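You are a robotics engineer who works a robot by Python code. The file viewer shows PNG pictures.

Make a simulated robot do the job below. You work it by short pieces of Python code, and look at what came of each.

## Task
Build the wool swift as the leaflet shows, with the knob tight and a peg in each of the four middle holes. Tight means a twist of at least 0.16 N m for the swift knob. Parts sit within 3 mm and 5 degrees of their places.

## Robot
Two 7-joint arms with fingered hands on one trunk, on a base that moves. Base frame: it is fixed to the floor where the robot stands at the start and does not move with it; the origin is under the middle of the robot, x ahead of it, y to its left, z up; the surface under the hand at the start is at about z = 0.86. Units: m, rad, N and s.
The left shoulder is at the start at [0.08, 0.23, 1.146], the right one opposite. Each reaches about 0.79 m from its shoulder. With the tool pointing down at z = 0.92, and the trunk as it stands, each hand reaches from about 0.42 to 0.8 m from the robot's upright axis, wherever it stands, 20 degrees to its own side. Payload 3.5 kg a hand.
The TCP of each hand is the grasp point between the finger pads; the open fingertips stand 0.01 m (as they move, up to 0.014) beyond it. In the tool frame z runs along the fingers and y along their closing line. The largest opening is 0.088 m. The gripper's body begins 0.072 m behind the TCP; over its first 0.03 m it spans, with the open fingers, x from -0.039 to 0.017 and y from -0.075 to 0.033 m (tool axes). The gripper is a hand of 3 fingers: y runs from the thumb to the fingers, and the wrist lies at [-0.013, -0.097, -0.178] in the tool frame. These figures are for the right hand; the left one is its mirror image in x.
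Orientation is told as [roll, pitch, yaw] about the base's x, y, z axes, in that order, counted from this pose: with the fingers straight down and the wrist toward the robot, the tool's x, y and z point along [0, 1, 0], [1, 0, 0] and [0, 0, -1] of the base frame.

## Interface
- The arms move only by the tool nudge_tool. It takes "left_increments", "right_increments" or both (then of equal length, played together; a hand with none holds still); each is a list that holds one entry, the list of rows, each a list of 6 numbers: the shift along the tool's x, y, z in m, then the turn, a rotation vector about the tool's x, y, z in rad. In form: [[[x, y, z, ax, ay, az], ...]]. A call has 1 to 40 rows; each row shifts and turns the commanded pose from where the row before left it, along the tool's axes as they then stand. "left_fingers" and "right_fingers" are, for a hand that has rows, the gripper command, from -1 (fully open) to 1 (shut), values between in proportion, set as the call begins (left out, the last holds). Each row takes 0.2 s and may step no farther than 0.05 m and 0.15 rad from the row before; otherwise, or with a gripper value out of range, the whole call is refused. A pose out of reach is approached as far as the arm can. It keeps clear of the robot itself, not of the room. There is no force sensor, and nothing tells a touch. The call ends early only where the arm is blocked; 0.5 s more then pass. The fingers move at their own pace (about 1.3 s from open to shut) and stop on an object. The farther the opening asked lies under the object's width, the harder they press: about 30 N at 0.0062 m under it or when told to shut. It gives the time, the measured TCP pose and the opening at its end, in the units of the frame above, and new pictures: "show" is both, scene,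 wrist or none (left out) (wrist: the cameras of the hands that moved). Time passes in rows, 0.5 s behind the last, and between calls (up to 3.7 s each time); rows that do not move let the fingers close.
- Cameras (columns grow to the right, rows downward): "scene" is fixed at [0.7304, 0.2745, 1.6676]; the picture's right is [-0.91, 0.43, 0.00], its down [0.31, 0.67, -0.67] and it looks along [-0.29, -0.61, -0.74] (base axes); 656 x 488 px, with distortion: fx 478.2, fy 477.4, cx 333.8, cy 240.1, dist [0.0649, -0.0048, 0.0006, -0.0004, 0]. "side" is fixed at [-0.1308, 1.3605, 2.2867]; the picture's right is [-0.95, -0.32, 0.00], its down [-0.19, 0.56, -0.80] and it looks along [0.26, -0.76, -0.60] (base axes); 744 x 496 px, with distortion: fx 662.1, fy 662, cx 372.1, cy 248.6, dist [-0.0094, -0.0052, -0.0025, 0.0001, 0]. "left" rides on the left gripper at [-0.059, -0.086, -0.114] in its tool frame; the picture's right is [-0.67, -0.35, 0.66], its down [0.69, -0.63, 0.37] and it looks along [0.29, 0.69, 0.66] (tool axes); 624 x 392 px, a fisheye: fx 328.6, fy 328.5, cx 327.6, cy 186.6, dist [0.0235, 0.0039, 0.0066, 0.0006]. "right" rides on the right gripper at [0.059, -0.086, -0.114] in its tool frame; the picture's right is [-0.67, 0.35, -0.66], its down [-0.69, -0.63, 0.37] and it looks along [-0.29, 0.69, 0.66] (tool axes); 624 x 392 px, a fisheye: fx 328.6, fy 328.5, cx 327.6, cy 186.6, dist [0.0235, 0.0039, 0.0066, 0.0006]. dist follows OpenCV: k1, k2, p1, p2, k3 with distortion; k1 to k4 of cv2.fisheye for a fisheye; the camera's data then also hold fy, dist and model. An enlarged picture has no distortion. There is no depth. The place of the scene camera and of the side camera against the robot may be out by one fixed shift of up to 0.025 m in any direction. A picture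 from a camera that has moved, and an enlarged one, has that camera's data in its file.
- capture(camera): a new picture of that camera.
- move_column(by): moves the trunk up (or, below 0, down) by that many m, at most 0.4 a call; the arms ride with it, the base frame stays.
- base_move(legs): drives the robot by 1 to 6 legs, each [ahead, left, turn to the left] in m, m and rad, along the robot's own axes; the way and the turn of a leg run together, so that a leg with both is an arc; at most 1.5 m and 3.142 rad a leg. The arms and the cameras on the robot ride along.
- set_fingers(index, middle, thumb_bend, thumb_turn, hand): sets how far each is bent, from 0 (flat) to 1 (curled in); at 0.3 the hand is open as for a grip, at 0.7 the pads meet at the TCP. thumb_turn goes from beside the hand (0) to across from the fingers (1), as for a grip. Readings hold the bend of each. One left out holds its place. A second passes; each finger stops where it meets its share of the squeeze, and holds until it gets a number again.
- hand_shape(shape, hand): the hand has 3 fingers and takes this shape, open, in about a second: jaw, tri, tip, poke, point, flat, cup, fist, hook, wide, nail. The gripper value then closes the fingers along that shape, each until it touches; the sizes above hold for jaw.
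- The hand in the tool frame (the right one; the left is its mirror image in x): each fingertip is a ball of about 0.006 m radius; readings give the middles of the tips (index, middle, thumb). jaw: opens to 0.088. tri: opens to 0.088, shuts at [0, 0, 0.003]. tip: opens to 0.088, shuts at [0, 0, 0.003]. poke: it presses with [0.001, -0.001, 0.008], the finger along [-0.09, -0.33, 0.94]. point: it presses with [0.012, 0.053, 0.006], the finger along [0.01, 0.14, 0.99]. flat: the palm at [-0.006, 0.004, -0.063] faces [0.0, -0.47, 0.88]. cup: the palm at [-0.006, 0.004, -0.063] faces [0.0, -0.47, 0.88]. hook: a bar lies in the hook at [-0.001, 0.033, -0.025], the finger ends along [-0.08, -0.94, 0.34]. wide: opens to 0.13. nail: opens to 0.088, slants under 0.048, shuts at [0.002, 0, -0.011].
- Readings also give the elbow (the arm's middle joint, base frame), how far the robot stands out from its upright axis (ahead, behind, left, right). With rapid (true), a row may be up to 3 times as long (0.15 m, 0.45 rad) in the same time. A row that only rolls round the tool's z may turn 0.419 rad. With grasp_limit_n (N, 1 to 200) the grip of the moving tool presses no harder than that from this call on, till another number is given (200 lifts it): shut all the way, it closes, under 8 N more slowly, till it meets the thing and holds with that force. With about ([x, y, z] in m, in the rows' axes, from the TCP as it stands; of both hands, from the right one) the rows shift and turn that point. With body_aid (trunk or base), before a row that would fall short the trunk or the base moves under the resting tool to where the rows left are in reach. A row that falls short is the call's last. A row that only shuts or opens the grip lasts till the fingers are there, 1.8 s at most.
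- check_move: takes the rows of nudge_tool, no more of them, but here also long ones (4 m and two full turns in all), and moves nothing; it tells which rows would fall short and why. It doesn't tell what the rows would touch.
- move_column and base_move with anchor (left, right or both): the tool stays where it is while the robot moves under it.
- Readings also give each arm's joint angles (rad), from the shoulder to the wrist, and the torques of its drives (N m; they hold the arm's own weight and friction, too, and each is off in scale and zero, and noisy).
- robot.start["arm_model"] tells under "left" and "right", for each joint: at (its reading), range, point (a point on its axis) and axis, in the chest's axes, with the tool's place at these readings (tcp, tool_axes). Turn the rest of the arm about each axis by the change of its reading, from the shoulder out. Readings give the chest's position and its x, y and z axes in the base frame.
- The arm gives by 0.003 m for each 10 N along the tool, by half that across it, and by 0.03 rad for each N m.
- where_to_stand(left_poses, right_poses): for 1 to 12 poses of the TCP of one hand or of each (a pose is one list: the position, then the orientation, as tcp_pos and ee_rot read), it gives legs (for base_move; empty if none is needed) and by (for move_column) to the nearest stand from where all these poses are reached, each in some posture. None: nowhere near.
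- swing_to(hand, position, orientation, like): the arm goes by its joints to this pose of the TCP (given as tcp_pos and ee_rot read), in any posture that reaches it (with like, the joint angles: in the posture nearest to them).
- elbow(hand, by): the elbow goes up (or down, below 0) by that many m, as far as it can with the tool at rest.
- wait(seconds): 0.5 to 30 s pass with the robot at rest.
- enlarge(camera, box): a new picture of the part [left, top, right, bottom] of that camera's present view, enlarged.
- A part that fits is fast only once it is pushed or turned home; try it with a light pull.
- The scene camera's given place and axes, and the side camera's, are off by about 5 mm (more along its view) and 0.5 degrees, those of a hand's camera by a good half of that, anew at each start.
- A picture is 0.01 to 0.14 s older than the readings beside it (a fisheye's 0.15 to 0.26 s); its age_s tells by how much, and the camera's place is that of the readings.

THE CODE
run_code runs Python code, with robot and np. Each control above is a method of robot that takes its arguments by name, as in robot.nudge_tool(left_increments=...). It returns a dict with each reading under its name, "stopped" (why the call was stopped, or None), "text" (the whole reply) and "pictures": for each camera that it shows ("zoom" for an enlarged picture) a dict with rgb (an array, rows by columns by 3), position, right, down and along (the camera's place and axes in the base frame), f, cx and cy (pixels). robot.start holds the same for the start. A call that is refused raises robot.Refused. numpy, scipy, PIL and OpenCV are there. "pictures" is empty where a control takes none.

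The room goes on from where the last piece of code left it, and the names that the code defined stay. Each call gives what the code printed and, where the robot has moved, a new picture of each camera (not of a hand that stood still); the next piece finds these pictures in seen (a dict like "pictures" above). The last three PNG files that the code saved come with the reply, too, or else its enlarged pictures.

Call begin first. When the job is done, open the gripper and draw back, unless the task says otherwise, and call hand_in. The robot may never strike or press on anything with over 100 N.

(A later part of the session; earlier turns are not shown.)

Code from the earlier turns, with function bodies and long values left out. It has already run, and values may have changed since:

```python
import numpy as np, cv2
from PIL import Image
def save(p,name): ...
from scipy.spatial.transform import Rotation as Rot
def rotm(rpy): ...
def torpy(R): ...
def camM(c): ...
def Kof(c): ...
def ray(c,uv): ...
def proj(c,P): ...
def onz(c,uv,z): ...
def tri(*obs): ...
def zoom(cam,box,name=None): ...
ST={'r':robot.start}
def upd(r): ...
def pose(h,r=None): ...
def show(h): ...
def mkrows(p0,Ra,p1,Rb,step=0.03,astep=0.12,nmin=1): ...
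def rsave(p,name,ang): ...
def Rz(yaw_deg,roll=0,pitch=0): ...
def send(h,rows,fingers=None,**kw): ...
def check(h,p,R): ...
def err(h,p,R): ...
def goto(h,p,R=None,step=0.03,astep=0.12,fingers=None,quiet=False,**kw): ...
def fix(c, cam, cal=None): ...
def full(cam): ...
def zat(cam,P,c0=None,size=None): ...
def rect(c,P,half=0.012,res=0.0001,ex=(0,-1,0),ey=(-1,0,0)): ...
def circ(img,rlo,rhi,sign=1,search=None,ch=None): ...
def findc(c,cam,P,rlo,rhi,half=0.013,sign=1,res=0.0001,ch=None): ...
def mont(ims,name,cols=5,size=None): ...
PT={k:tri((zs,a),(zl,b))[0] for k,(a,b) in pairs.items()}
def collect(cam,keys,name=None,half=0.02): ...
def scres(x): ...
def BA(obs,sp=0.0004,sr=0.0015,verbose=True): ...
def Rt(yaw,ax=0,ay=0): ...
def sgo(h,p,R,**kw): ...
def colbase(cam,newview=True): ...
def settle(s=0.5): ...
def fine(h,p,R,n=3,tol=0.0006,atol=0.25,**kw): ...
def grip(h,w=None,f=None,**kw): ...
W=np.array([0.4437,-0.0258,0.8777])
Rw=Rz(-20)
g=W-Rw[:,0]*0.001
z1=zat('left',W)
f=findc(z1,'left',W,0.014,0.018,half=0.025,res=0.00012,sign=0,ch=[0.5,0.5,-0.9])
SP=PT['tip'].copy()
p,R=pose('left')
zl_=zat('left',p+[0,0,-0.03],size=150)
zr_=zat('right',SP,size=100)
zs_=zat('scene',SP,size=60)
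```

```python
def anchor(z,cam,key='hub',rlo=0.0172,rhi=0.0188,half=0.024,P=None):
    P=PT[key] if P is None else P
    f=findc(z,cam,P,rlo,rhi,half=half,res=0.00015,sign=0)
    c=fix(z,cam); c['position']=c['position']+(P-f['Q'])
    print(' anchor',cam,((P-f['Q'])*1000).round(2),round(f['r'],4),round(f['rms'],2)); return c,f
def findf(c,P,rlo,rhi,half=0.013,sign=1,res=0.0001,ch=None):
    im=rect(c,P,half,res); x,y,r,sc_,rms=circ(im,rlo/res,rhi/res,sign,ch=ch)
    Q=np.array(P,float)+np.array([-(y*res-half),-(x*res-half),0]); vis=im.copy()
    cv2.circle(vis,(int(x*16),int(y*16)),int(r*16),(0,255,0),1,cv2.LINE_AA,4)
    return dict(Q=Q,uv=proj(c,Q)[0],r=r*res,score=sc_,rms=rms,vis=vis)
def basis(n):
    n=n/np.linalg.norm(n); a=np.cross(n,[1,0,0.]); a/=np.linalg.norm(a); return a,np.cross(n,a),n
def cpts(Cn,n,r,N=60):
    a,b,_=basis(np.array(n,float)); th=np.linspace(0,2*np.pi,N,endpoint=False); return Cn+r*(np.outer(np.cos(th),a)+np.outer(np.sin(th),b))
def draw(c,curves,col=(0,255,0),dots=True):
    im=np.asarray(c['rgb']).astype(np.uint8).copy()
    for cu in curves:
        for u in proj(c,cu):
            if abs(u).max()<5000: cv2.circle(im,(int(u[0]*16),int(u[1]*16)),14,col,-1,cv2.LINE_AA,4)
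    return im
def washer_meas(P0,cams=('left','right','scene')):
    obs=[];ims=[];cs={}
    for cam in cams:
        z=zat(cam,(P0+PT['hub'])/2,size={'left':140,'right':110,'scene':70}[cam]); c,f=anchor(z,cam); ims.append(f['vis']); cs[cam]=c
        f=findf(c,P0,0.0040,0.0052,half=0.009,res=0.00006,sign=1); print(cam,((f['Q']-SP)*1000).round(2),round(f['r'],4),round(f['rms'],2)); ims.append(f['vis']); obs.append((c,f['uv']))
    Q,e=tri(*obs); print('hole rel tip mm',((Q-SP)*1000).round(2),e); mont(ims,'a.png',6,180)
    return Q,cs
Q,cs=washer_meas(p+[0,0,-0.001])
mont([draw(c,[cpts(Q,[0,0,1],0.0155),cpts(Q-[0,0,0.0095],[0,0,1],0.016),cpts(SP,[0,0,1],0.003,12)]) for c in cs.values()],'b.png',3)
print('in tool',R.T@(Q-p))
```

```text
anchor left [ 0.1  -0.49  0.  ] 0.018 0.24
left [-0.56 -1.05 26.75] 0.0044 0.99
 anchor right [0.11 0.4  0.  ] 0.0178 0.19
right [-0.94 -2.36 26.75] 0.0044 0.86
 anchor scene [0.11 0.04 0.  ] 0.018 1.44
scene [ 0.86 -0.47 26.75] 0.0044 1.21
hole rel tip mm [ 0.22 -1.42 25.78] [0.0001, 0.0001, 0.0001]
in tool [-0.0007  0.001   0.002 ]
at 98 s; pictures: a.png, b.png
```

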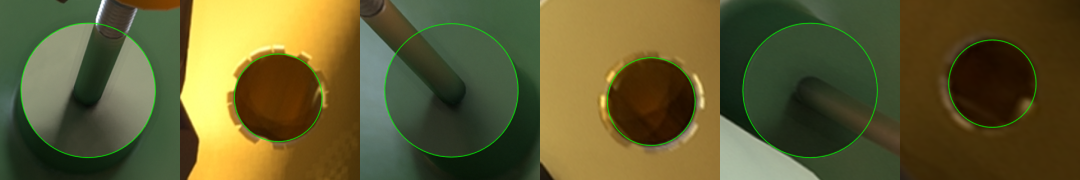

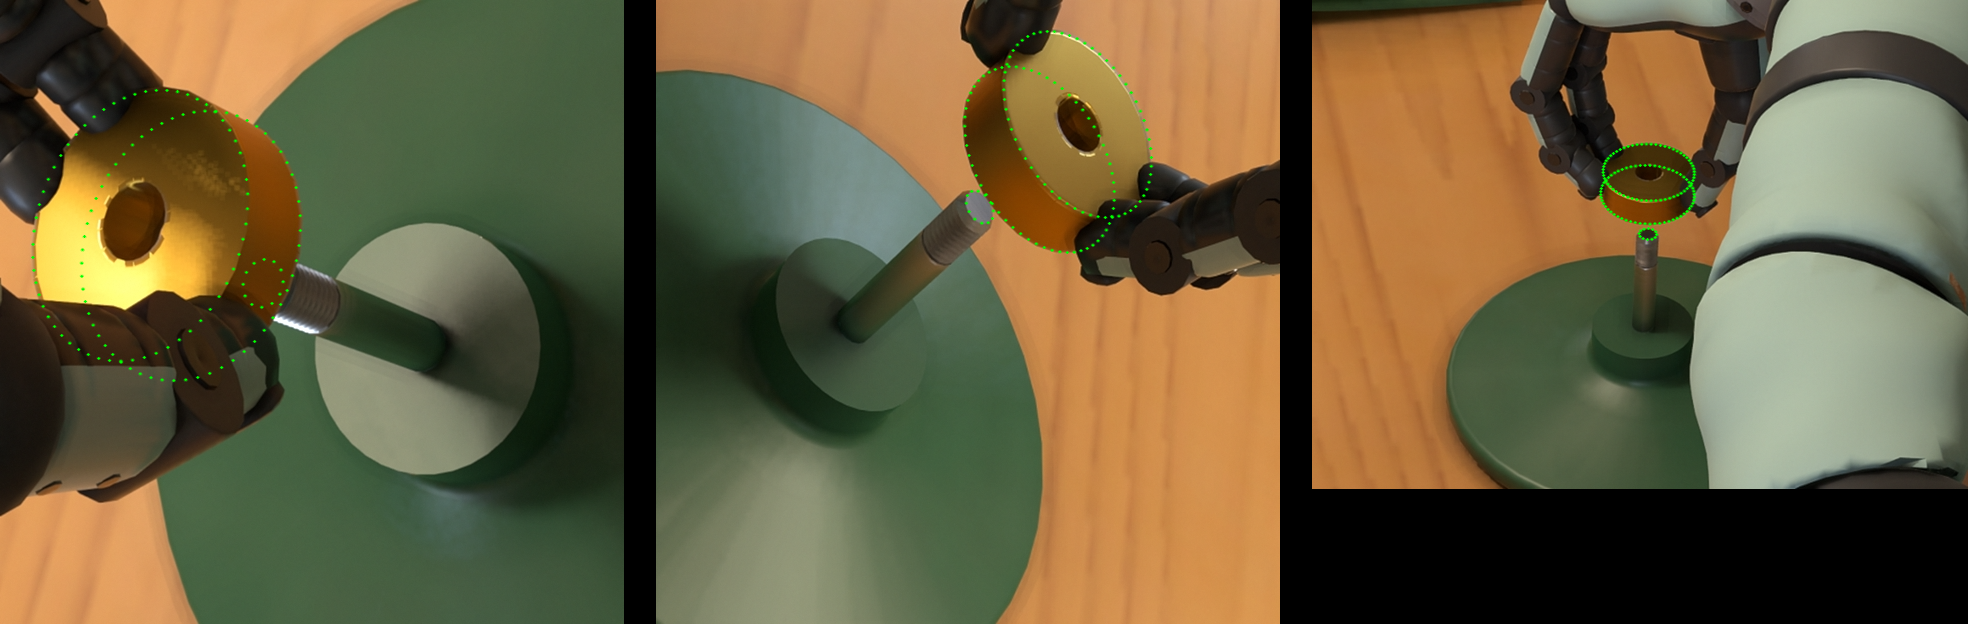

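```python
def nud(h,dmm,rot=None,step=0.004,fingers=None,**kw):
    p,R=pose(h); Rb=R if rot is None else Rot.from_rotvec(np.radians(rot)).as_matrix()@R
    r=send(h,mkrows(p,R,p+np.array(dmm)/1000,Rb,step,0.05),fingers,**kw); settle()
    p1,R1=pose(h); print('moved mm',((p1-p)*1000).round(2),'to',p1,np.degrees(ST['r'][h+'_ee_rot']).round(2)); return r
nud('left',[-0.2,1.4,-12.5])
Q,cs=washer_meas(Q+[0,0.0014,-0.0125])
```

```text
moved mm [  0.1   2.  -13. ] to [ 0.3024 -0.5277  0.949 ] [ -0.06  -0.11 -54.72]
 anchor left [-0.45  0.8   0.  ] 0.0181 0.71
left [ 0.92  0.87 13.28] 0.0044 1.37
 anchor right [0.05 0.8  0.  ] 0.0179 0.31
right [ 0.65  0.85 13.28] 0.0044 1.3
 anchor scene [0.04 0.09 0.  ] 0.018 0.88
scene [ 0.98  0.87 13.28] 0.0044 1.93
hole rel tip mm [ 0.88  0.88 13.23] [0.0001, 0.0002, 0.0001]
at 99 s; pictures: scene, left, side, a.png
```

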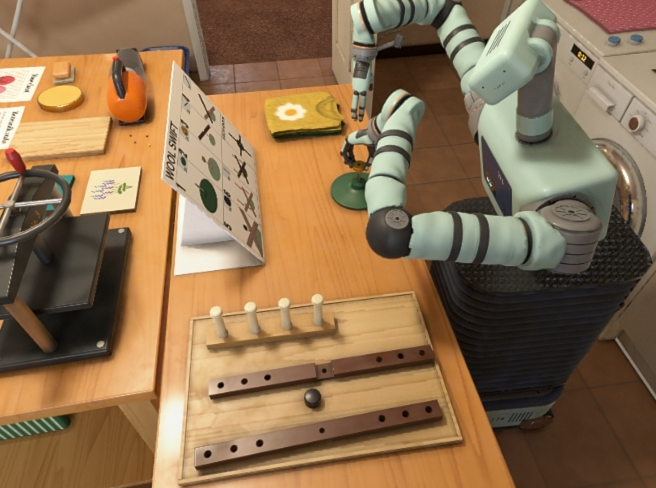

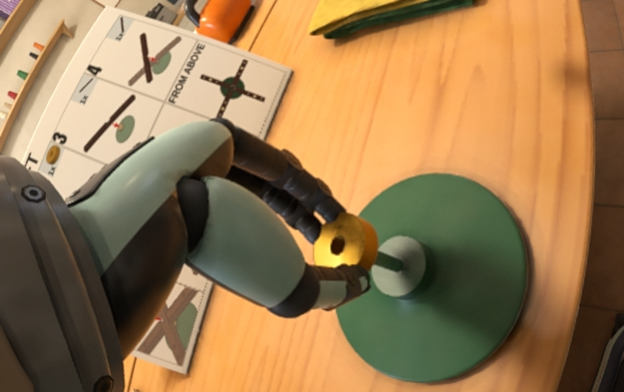

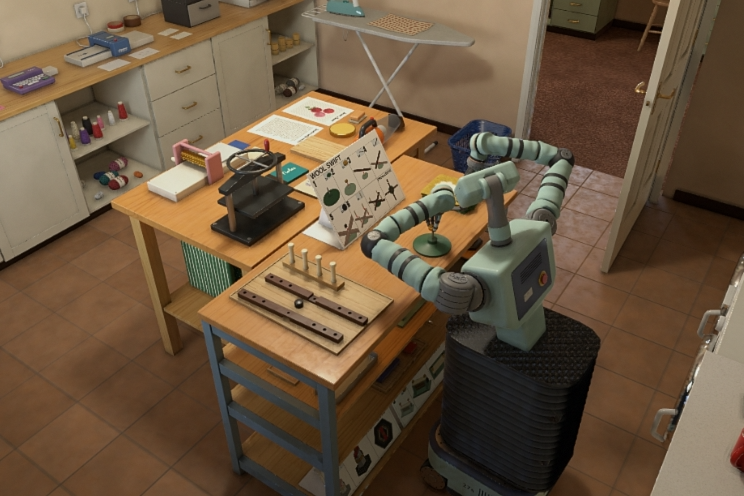

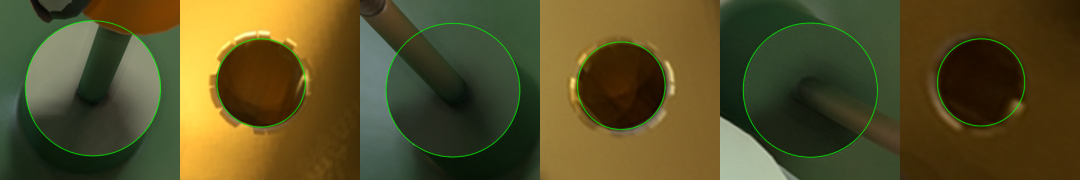

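```python
nud('left',[-0.8,-0.8,-2])
Q,cs=washer_meas(Q+[-0.0008,-0.0008,-0.002])
```

```text
moved mm [-1.9 -1.3 -2.6] to [ 0.3005 -0.529   0.9464] [ -0.06  -0.11 -54.72]
 anchor left [0.57 0.05 0.  ] 0.0179 1.27
left [-0.72  0.56 11.23] 0.0044 1.52
 anchor right [0.07 0.99 0.  ] 0.0179 0.22
right [-0.73  0.43 11.23] 0.0044 1.35
 anchor scene [0.04 0.08 0.  ] 0.018 0.77
scene [-0.26  0.46 11.23] 0.0044 2.05
hole rel tip mm [-0.48  0.47 11.06] [0.0001, 0.0001, 0.0002]
at 101 s; pictures: scene, side, a.png
```

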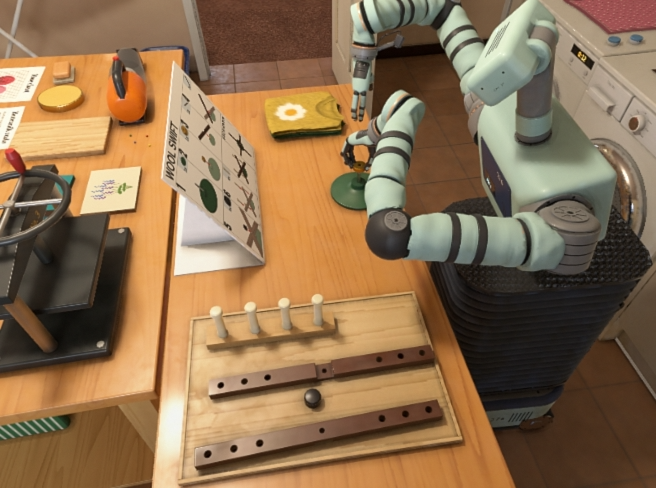

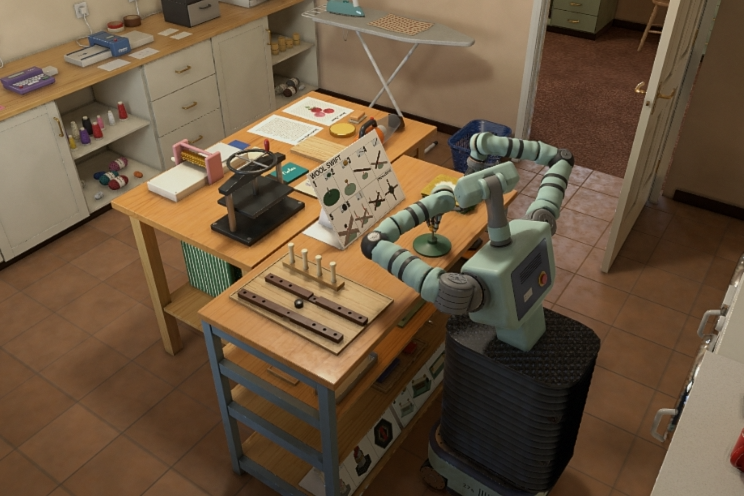

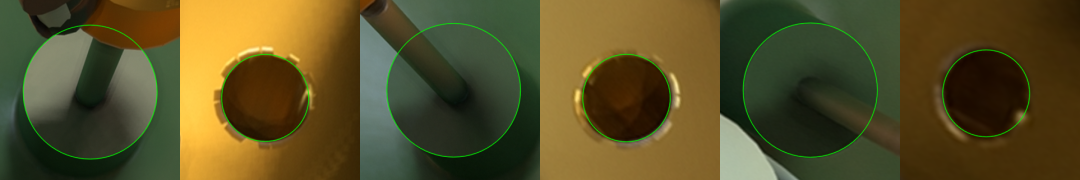

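```python
nud('left',[0.3,-0.3,-6],step=0.0015)
Q,cs=washer_meas(Q+[0.0003,-0.0003,-0.006])
mont([draw(c,[cpts(Q,[0,0,1],0.0155),cpts(Q-[0,0,0.0095],[0,0,1],0.016)]) for c in cs.values()],'b.png',3,500)
```

```text
moved mm [ 1.7  0.4 -5.8] to [ 0.3022 -0.5286  0.9406] [ -0.06  -0.11 -54.72]
 anchor left [0.68 0.37 0.  ] 0.0181 1.11
left [0.8  0.13 5.06] 0.0045 1.35
 anchor right [0.04 0.6  0.  ] 0.0179 0.38
right [0.46 0.15 5.06] 0.0044 1.32
 anchor scene [0.05 0.06 0.  ] 0.0179 0.93
scene [0.54 0.04 5.06] 0.0044 1.79
hole rel tip mm [0.58 0.16 5.13] [0.0001, 0.0001, 0.0]
at 102 s; pictures: scene, left, side, a.png, b.png
```

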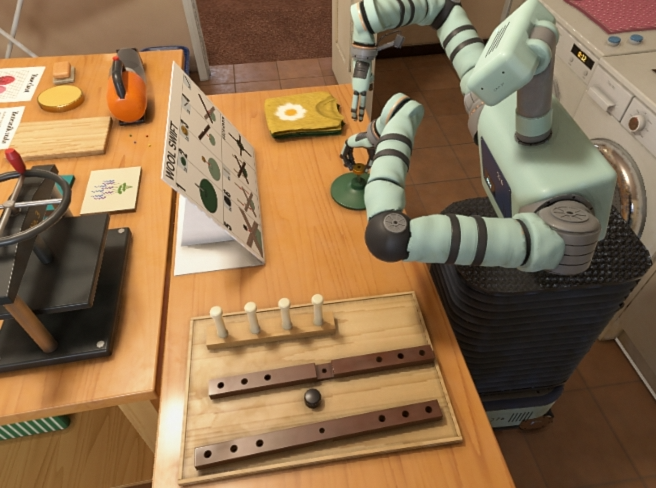

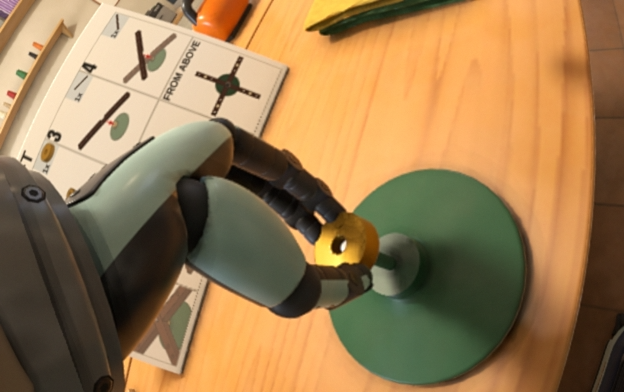

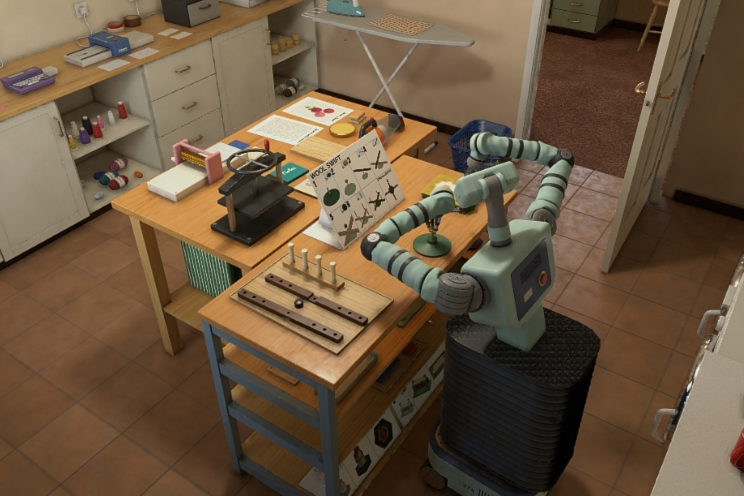

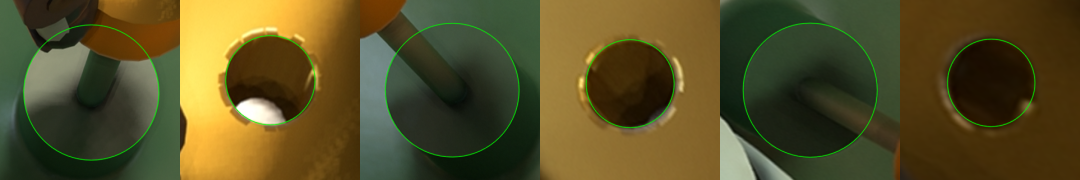

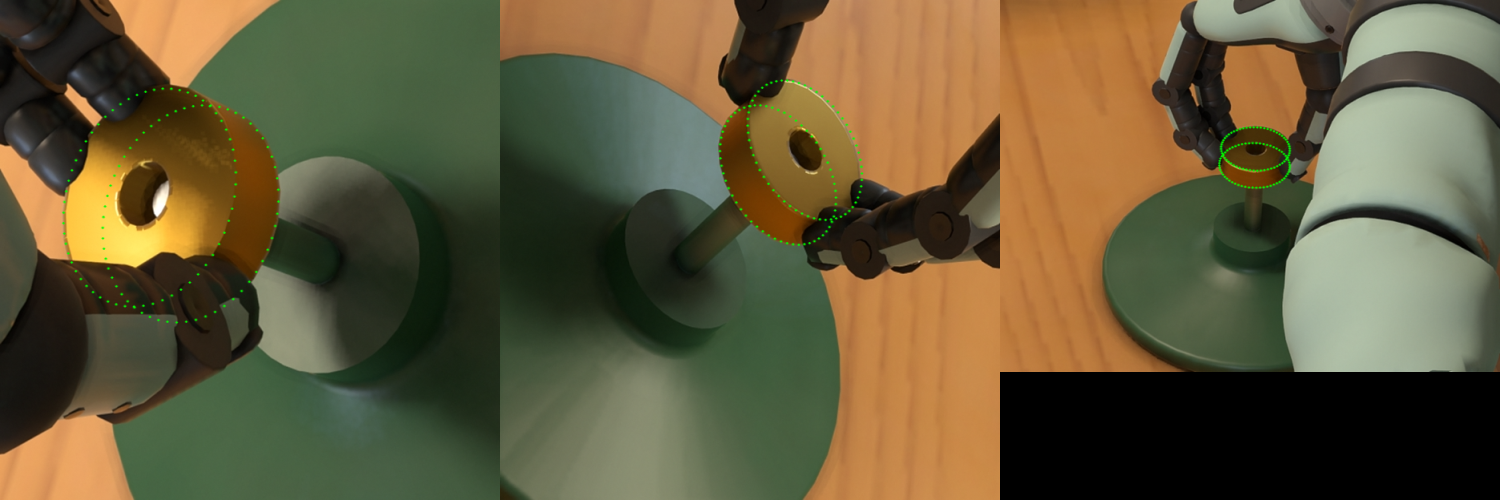

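```python
nud('left',[-0.3,0,-18],step=0.003)
z1=zat('right',SP-[0,0,0.02],size=110)
nud('left',[0,0,-17.5],step=0.003)
z2=zat('right',SP-[0,0,0.02],size=110); z3=zoom('left',[270,180,410,320])
Q=PT['hub']+[0,0,0.010]
mont([z1['rgb'],draw(fix(z2,'right'),[cpts(Q,[0,0,1],0.0155),cpts(SP,[0,0,1],0.003,12)]),z3['rgb']],'a.png',3,500)
```

```text
moved mm [ -0.6  -0.1 -17.4] to [ 0.3016 -0.5287  0.9232] [ -0.06  -0.11 -54.72]
moved mm [ -1.2  -0.1 -18.9] to [ 0.3004 -0.5288  0.9043] [ -0.06  -0.11 -54.72]
at 107 s; pictures: scene, left, side, a.png
```

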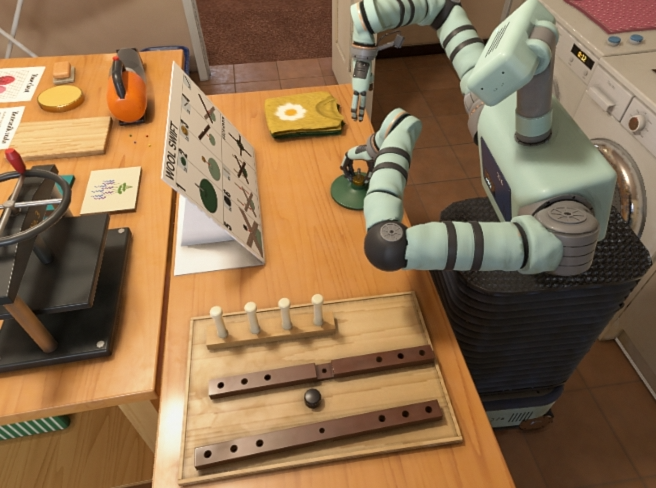

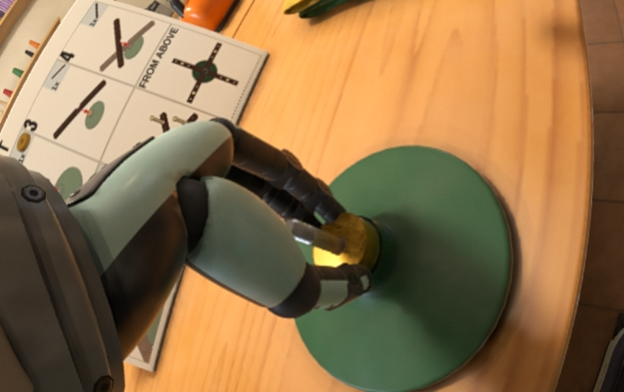

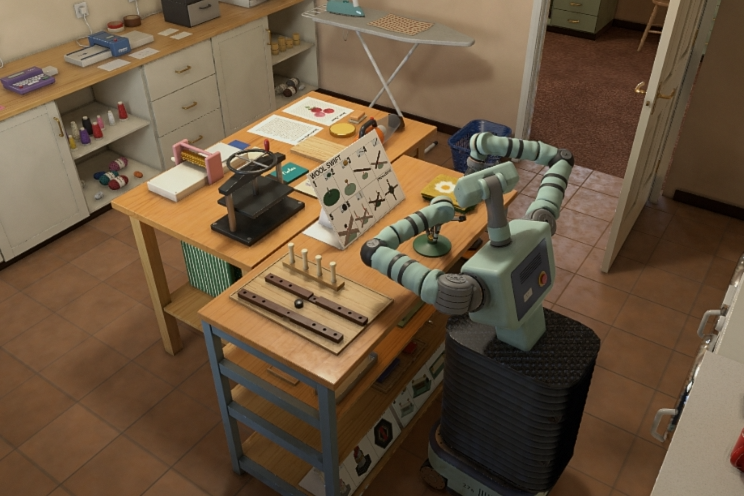

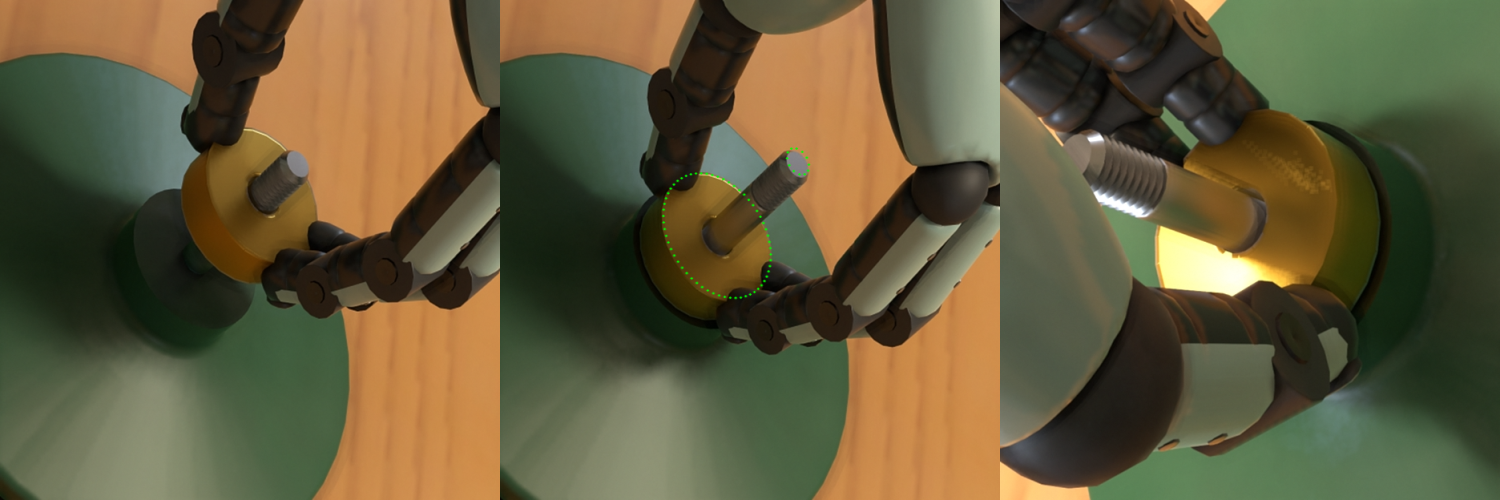

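```python
grip('left',0.05)
p,R=pose('left'); goto('left',p+[0,0,0.06],R,step=0.012)
sgo('left',[0.34,-0.42,1.03],Rz(-65)); settle()
z1=zat('right',SP-[0,0,0.02],size=110); z2=zat('left',SP-[0,0,0.02],size=100)
Q=PT['hub']+[0,0,0.010]
dA=PT['Af1']-PT['An1']; hA=np.degrees(np.arctan2(dA[1],dA[0])); dB=PT['Bf1']-PT['Bn1']; hB=np.degrees(np.arctan2(dB[1],dB[0])); print(hA,hB)
mont([draw(fix(z1,'right'),[cpts(Q,[0,0,1],0.0155),cpts(SP,[0,0,1],0.003,12)]),draw(fix(z2,'left'),[cpts(Q,[0,0,1],0.0155),cpts(SP,[0,0,1],0.003,12)])],'a.png',3,500)
sgo('left',[0.50,-0.12,1.04],Rz(-85))
sgo('left',[PT['Actr'][0],PT['Actr'][1],0.96],Rz(hA-90)); settle()
def dirv(h): return np.array([np.cos(np.radians(h)),np.sin(np.radians(h)),0])
z=zat('left',PT['Actr']+[0.015,0.015,0],size=150); save(z,'b.png')
Image.fromarray(rect(fix(z,'left'),PT['Actr']*[1,1,0]+[0,0,0.886],0.04,0.0001,ex=dirv(hA),ey=dirv(hA-90))).save('c.png')
```

```text
open 0.0497 bend [0.48, 0.47, 0.48, 1.0] tips [[-0.0049, 0.0299, 0.0044], [0.0093, 0.0309, 0.003], [-0.0006, -0.0318, 0.0019]]
err mm,deg [-1.5  0.2  1.2] [ 0.11  0.15 -0.52]
left t 109.6 pos [ 0.299  -0.5298  0.9664] rpy [ -0.11   0.06 -55.23] open 0.0496 q [ 1.94  0.41 -1.02  1.89  1.75 -1.92  1.83] elb [ 0.404 -0.204  1.074]
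err mm,deg [ 2.7 -0.5 -1.8] [-0.15  0.18  0.08]
left t 111.1 pos [ 0.3427 -0.4205  1.0282] rpy [ -0.23  -0.06 -64.92] open 0.0496 q [ 1.85  0.77 -0.77  2.09  2.04 -1.92  1.52] elb [ 0.427 -0.092  1.084]
-14.945773291492305 -13.717090213545541
err mm,deg [-2.4  1.2  3.7] [0.4  0.04 0.09]
left t 115.0 pos [ 0.4976 -0.1188  1.0437] rpy [  0.     0.4  -84.91] open 0.0496 q [ 1.11  1.38 -0.02  1.74  2.72 -2.17  0.35] elb [0.35  0.127 1.026]
err mm,deg [ 0.27 -0.08 -2.  ] [-0.32 -0.09  0.15]
left t 116.5 pos [ 0.5834 -0.1097  0.958 ] rpy [   0.17   -0.29 -104.79] open 0.0496 q [ 1.2   1.14 -0.17  1.28  2.74 -2.44 -0.1 ] elb [0.389 0.072 0.989]
at 117 s; pictures: scene, left, side, a.png, b.png, c.png
```

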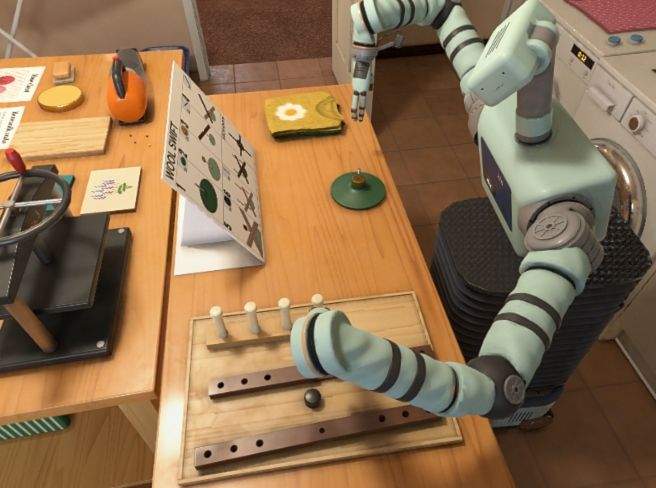

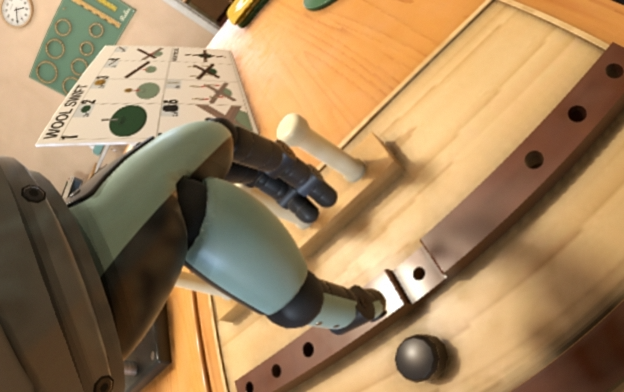

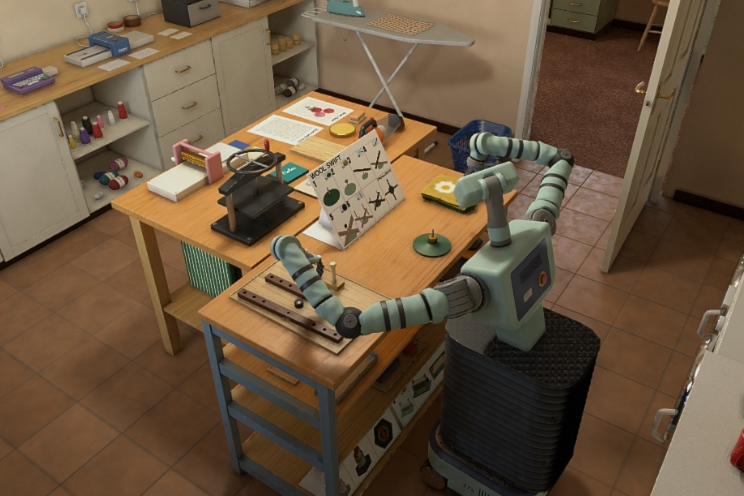

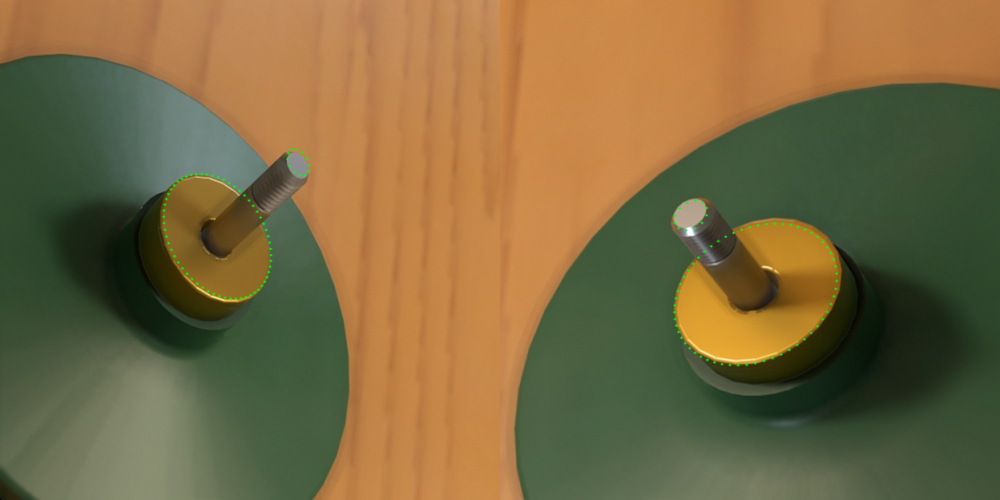

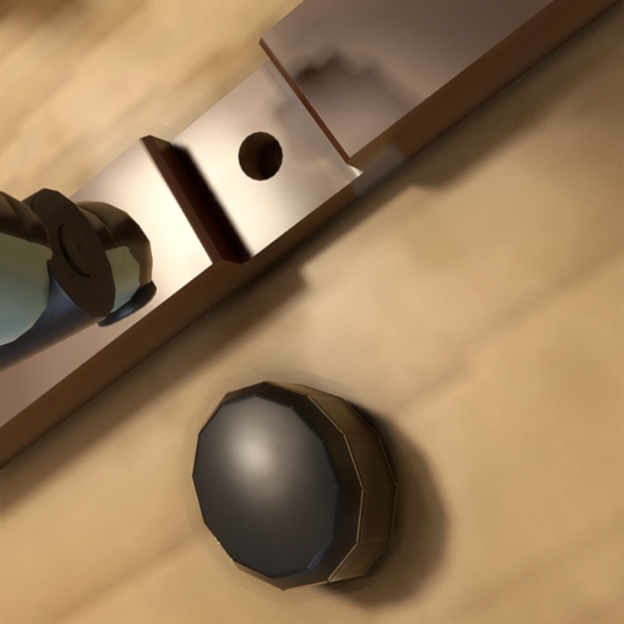

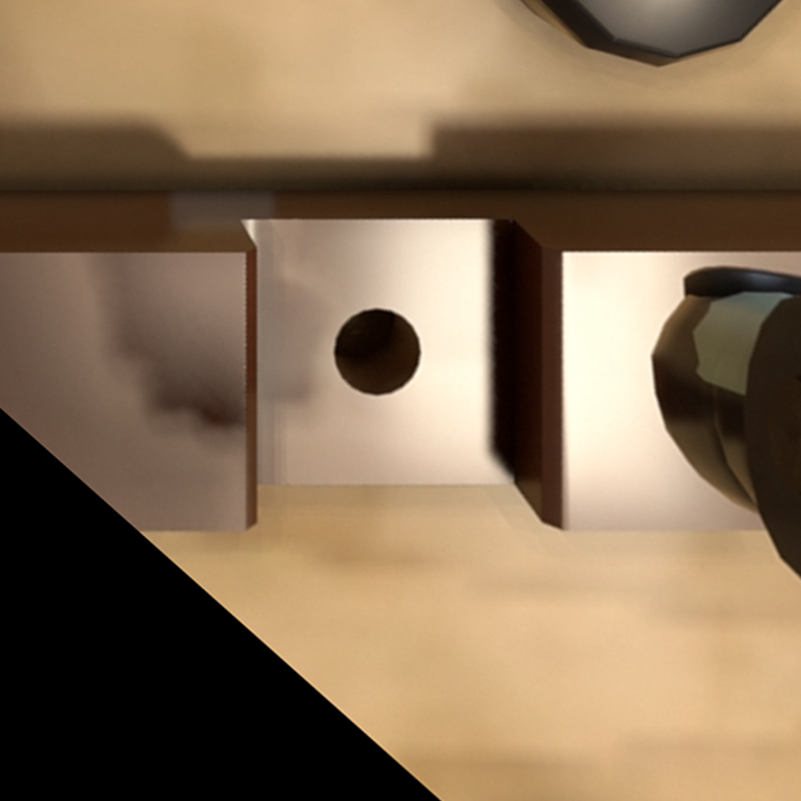

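```python
r=upd(robot.elbow(hand='left',by=0.08)); show('left')
RA=Rz(hA-90); gA=PT['Actr']-RA[:,0]*0.001
goto('left',[gA[0],gA[1],0.925],RA,step=0.012,fingers=1-0.044/0.044)
r=upd(robot.elbow(hand='left',by=0.05)); show('left')
goto('left',[gA[0],gA[1],0.90],RA,step=0.01); settle()
z=zat('left',PT['Actr'],size=140); save(z,'a.png')
f=findc(z,'left',PT['Actr'],0.004,0.005); print(f['Q'],f['r'],f['rms']); p,R=pose('left'); print(R.T@(f['Q']-p))
```

```text
left t 118.3 pos [ 0.583  -0.1092  0.9579] rpy [   0.23   -0.34 -104.79] open 0.0496 q [ 1.44  1.42 -0.83  1.3   2.83 -1.93 -0.57] elb [0.37  0.106 1.069]
err mm,deg [-0.76 -1.04 -0.1 ] [0.52 0.16 0.1 ]
left t 119.3 pos [ 0.5814 -0.1104  0.9249] rpy [  -0.29    0.46 -104.85] open 0.0442 q [ 1.35  1.41 -0.82  1.34  2.77 -1.85 -0.63] elb [0.365 0.108 1.052]
left t 120.2 pos [ 0.5814 -0.1104  0.9251] rpy [  -0.29    0.46 -104.85] open 0.0441 q [ 1.48  1.46 -1.02  1.34  2.82 -1.78 -0.7 ] elb [0.364 0.108 1.071]
err mm,deg [3.04 0.76 2.2 ] [-0.24 -0.23 -0.36]
left t 121.2 pos [ 0.5852 -0.1086  0.9022] rpy [   0.29   -0.17 -105.31] open 0.0441 q [ 1.42  1.45 -1.    1.34  2.8  -1.73 -0.77] elb [0.363 0.111 1.062]
[ 0.584  -0.1108  0.8768] 0.004523716272780896 0.2076131942623806
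[-0.0005  0.0023  0.0256]
at 122 s; pictures: scene, left, side, a.png
```

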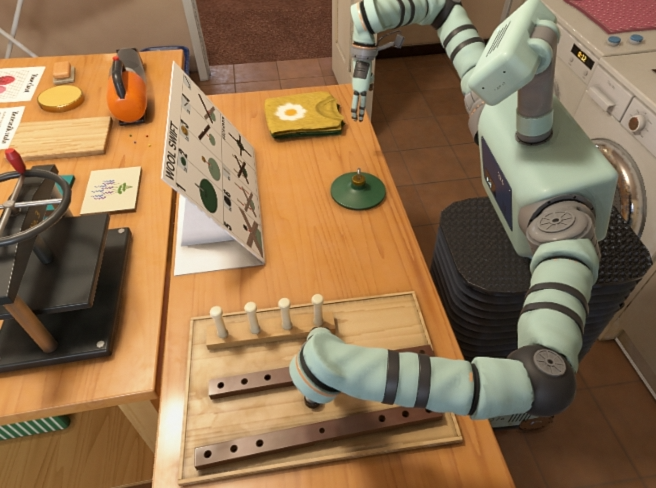

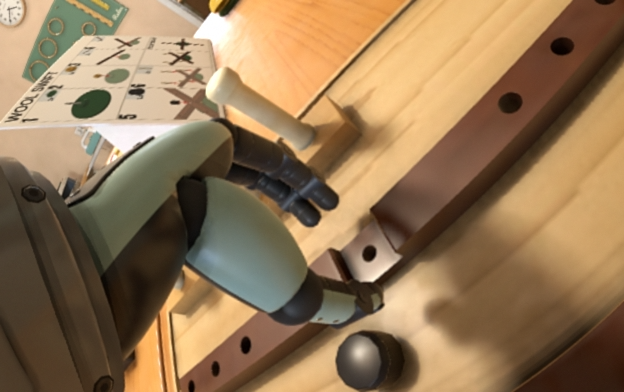

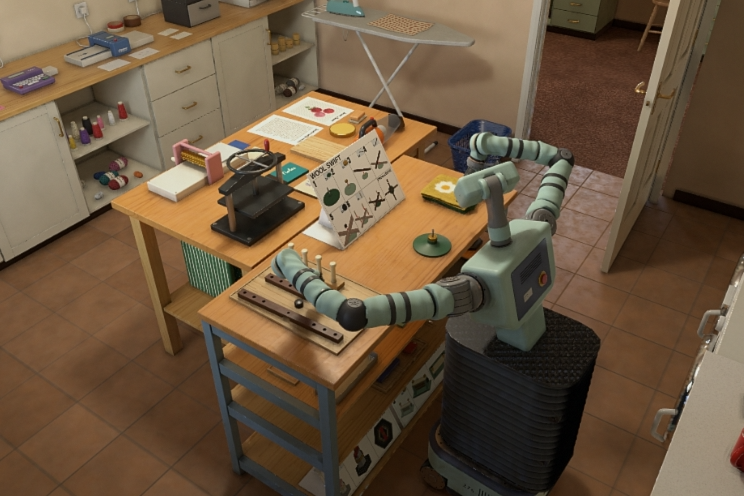

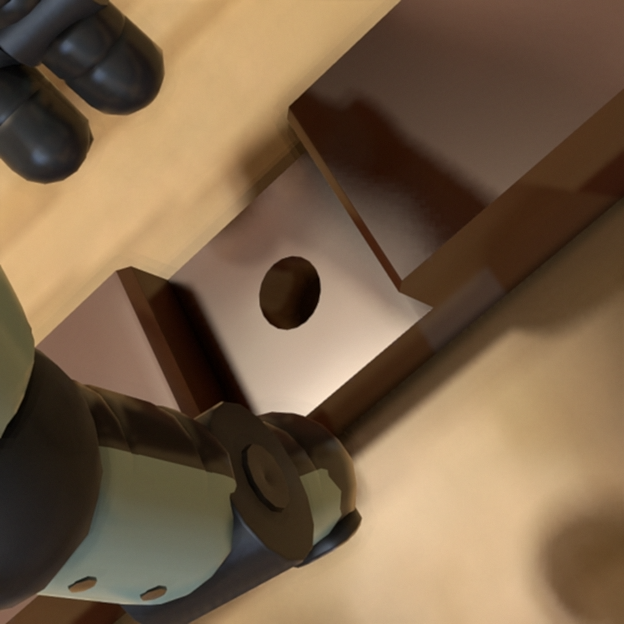

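```python
def nudt(h,tmm,**kw):
    p,R=pose(h); return nud(h,R@np.array(tmm,float),**kw)
p,R=pose('left'); dd=R@np.array([-1.5,2.0,0]); nud('left',[dd[0],dd[1],-15],step=0.005)
z=zat('left',PT['Actr'],size=140)
f=findc(z,'left',PT['Actr'],0.004,0.005); p,R=pose('left'); e=R.T@(f['Q']-p); print(f['r'],e)
dd=R@np.array([e[0]*1000-1,e[1]*1000,0]); nud('left',[dd[0]*.6,dd[1]*.6,(0.8775-p[2])*1000],step=0.003)
z=zat('left',PT['Actr'],size=160); save(z,'a.png')
f=findc(z,'left',PT['Actr'],0.004,0.005); p,R=pose('left'); e=R.T@(f['Q']-p); print(f['r'],e); print(ST['r']['left_fingertips'])
save(zat('side',PT['Actr'],size=50),'b.png')
```

```text
moved mm [ -3.4  -4.  -16.9] to [ 0.5816 -0.1126  0.8855] [   0.29   -0.17 -105.31]
0.004546763441456888 [-0.     -0.0016  0.0087]
moved mm [-0.4  2.8 -8. ] to [ 0.5812 -0.1098  0.8775] [   0.29   -0.17 -105.31]
0.004454584808481815 [ 0.0013 -0.0017  0.0007]
[[-0.0048, 0.0279, 0.0029], [0.0093, 0.0287, 0.0028], [-0.0001, -0.0287, 0.0022]]
at 125 s; pictures: scene, left, side, a.png, b.png
```

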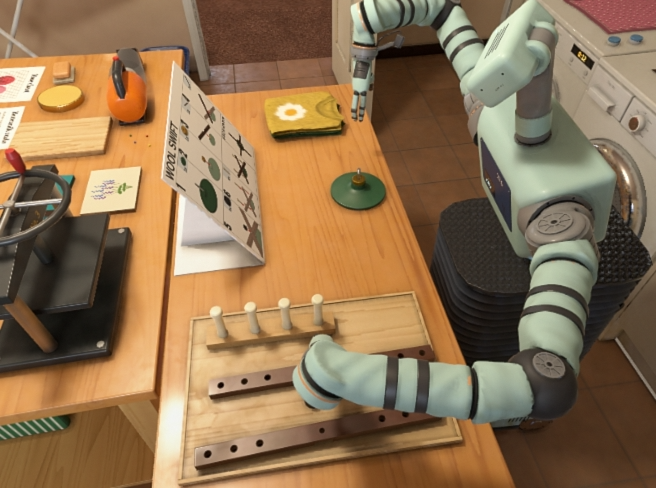

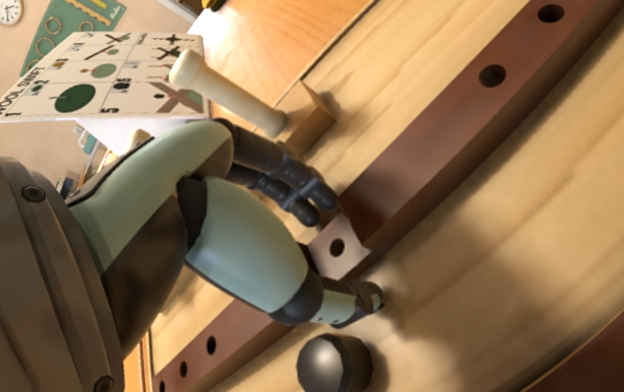

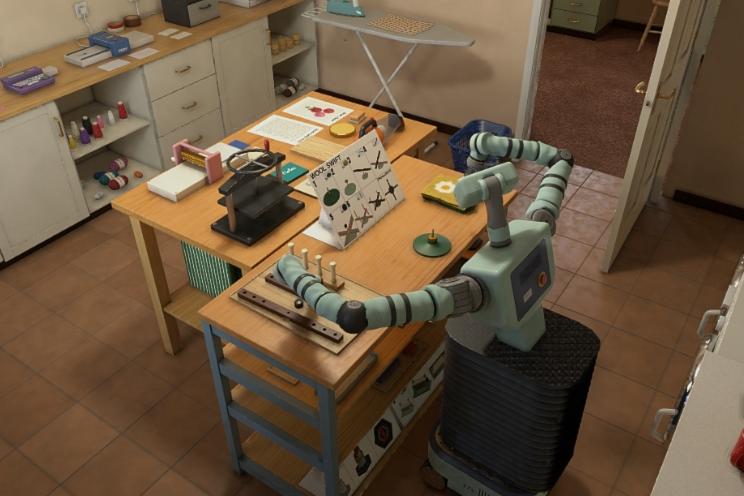

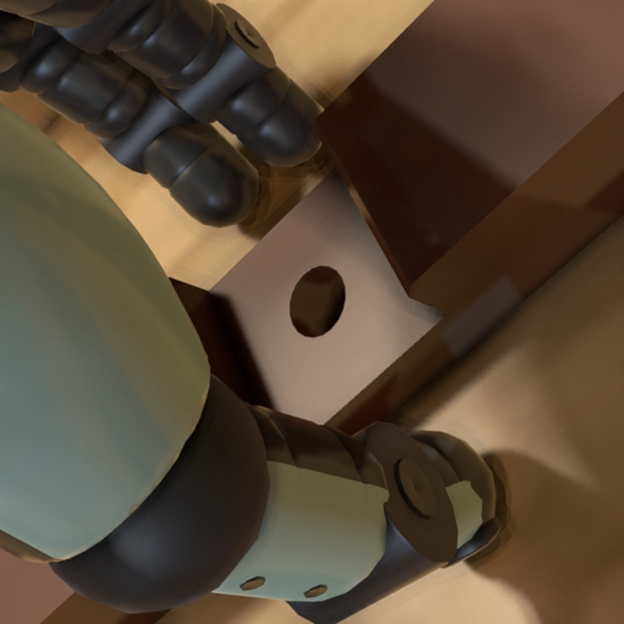

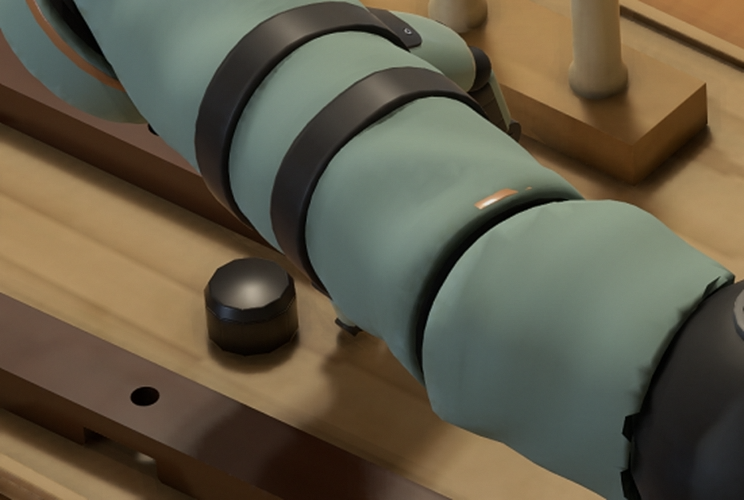

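```python
nud('left',[0,0.5,-0.8])
grip('left',f=1,grasp_limit_n=22); settle(); print(ST['r']['left_fingertips'])
z0=zoom('left',[260,170,420,330])
nud('left',[0,0,15],step=0.004); print(ST['r']['left_fingertips'])
z1=zoom('left',[260,170,420,330]); mont([z0['rgb'],z1['rgb']],'a.png')
zoom('scene',[190,320,460,480],'b.png')
```

```text
moved mm [0. 0. 0.] to [ 0.5812 -0.1098  0.8775] [   0.29   -0.17 -105.31]
open 0.0265 bend [0.58, 0.59, 0.56, 1.0] tips [[-0.0049, 0.0176, 0.0041], [0.0085, 0.0179, 0.0033], [0.0, -0.0206, 0.0032]]
[[-0.0055, 0.0162, 0.0029], [0.009, 0.0163, 0.0034], [0.0001, -0.0196, 0.0018]]
moved mm [ 0.8  1.3 13.4] to [ 0.5821 -0.1083  0.891 ] [   0.29   -0.17 -105.31]
[[-0.0042, 0.0164, 0.0029], [0.0089, 0.0163, 0.0031], [0.0, -0.019, 0.0022]]
at 129 s; pictures: scene, left, side, a.png, b.png
```

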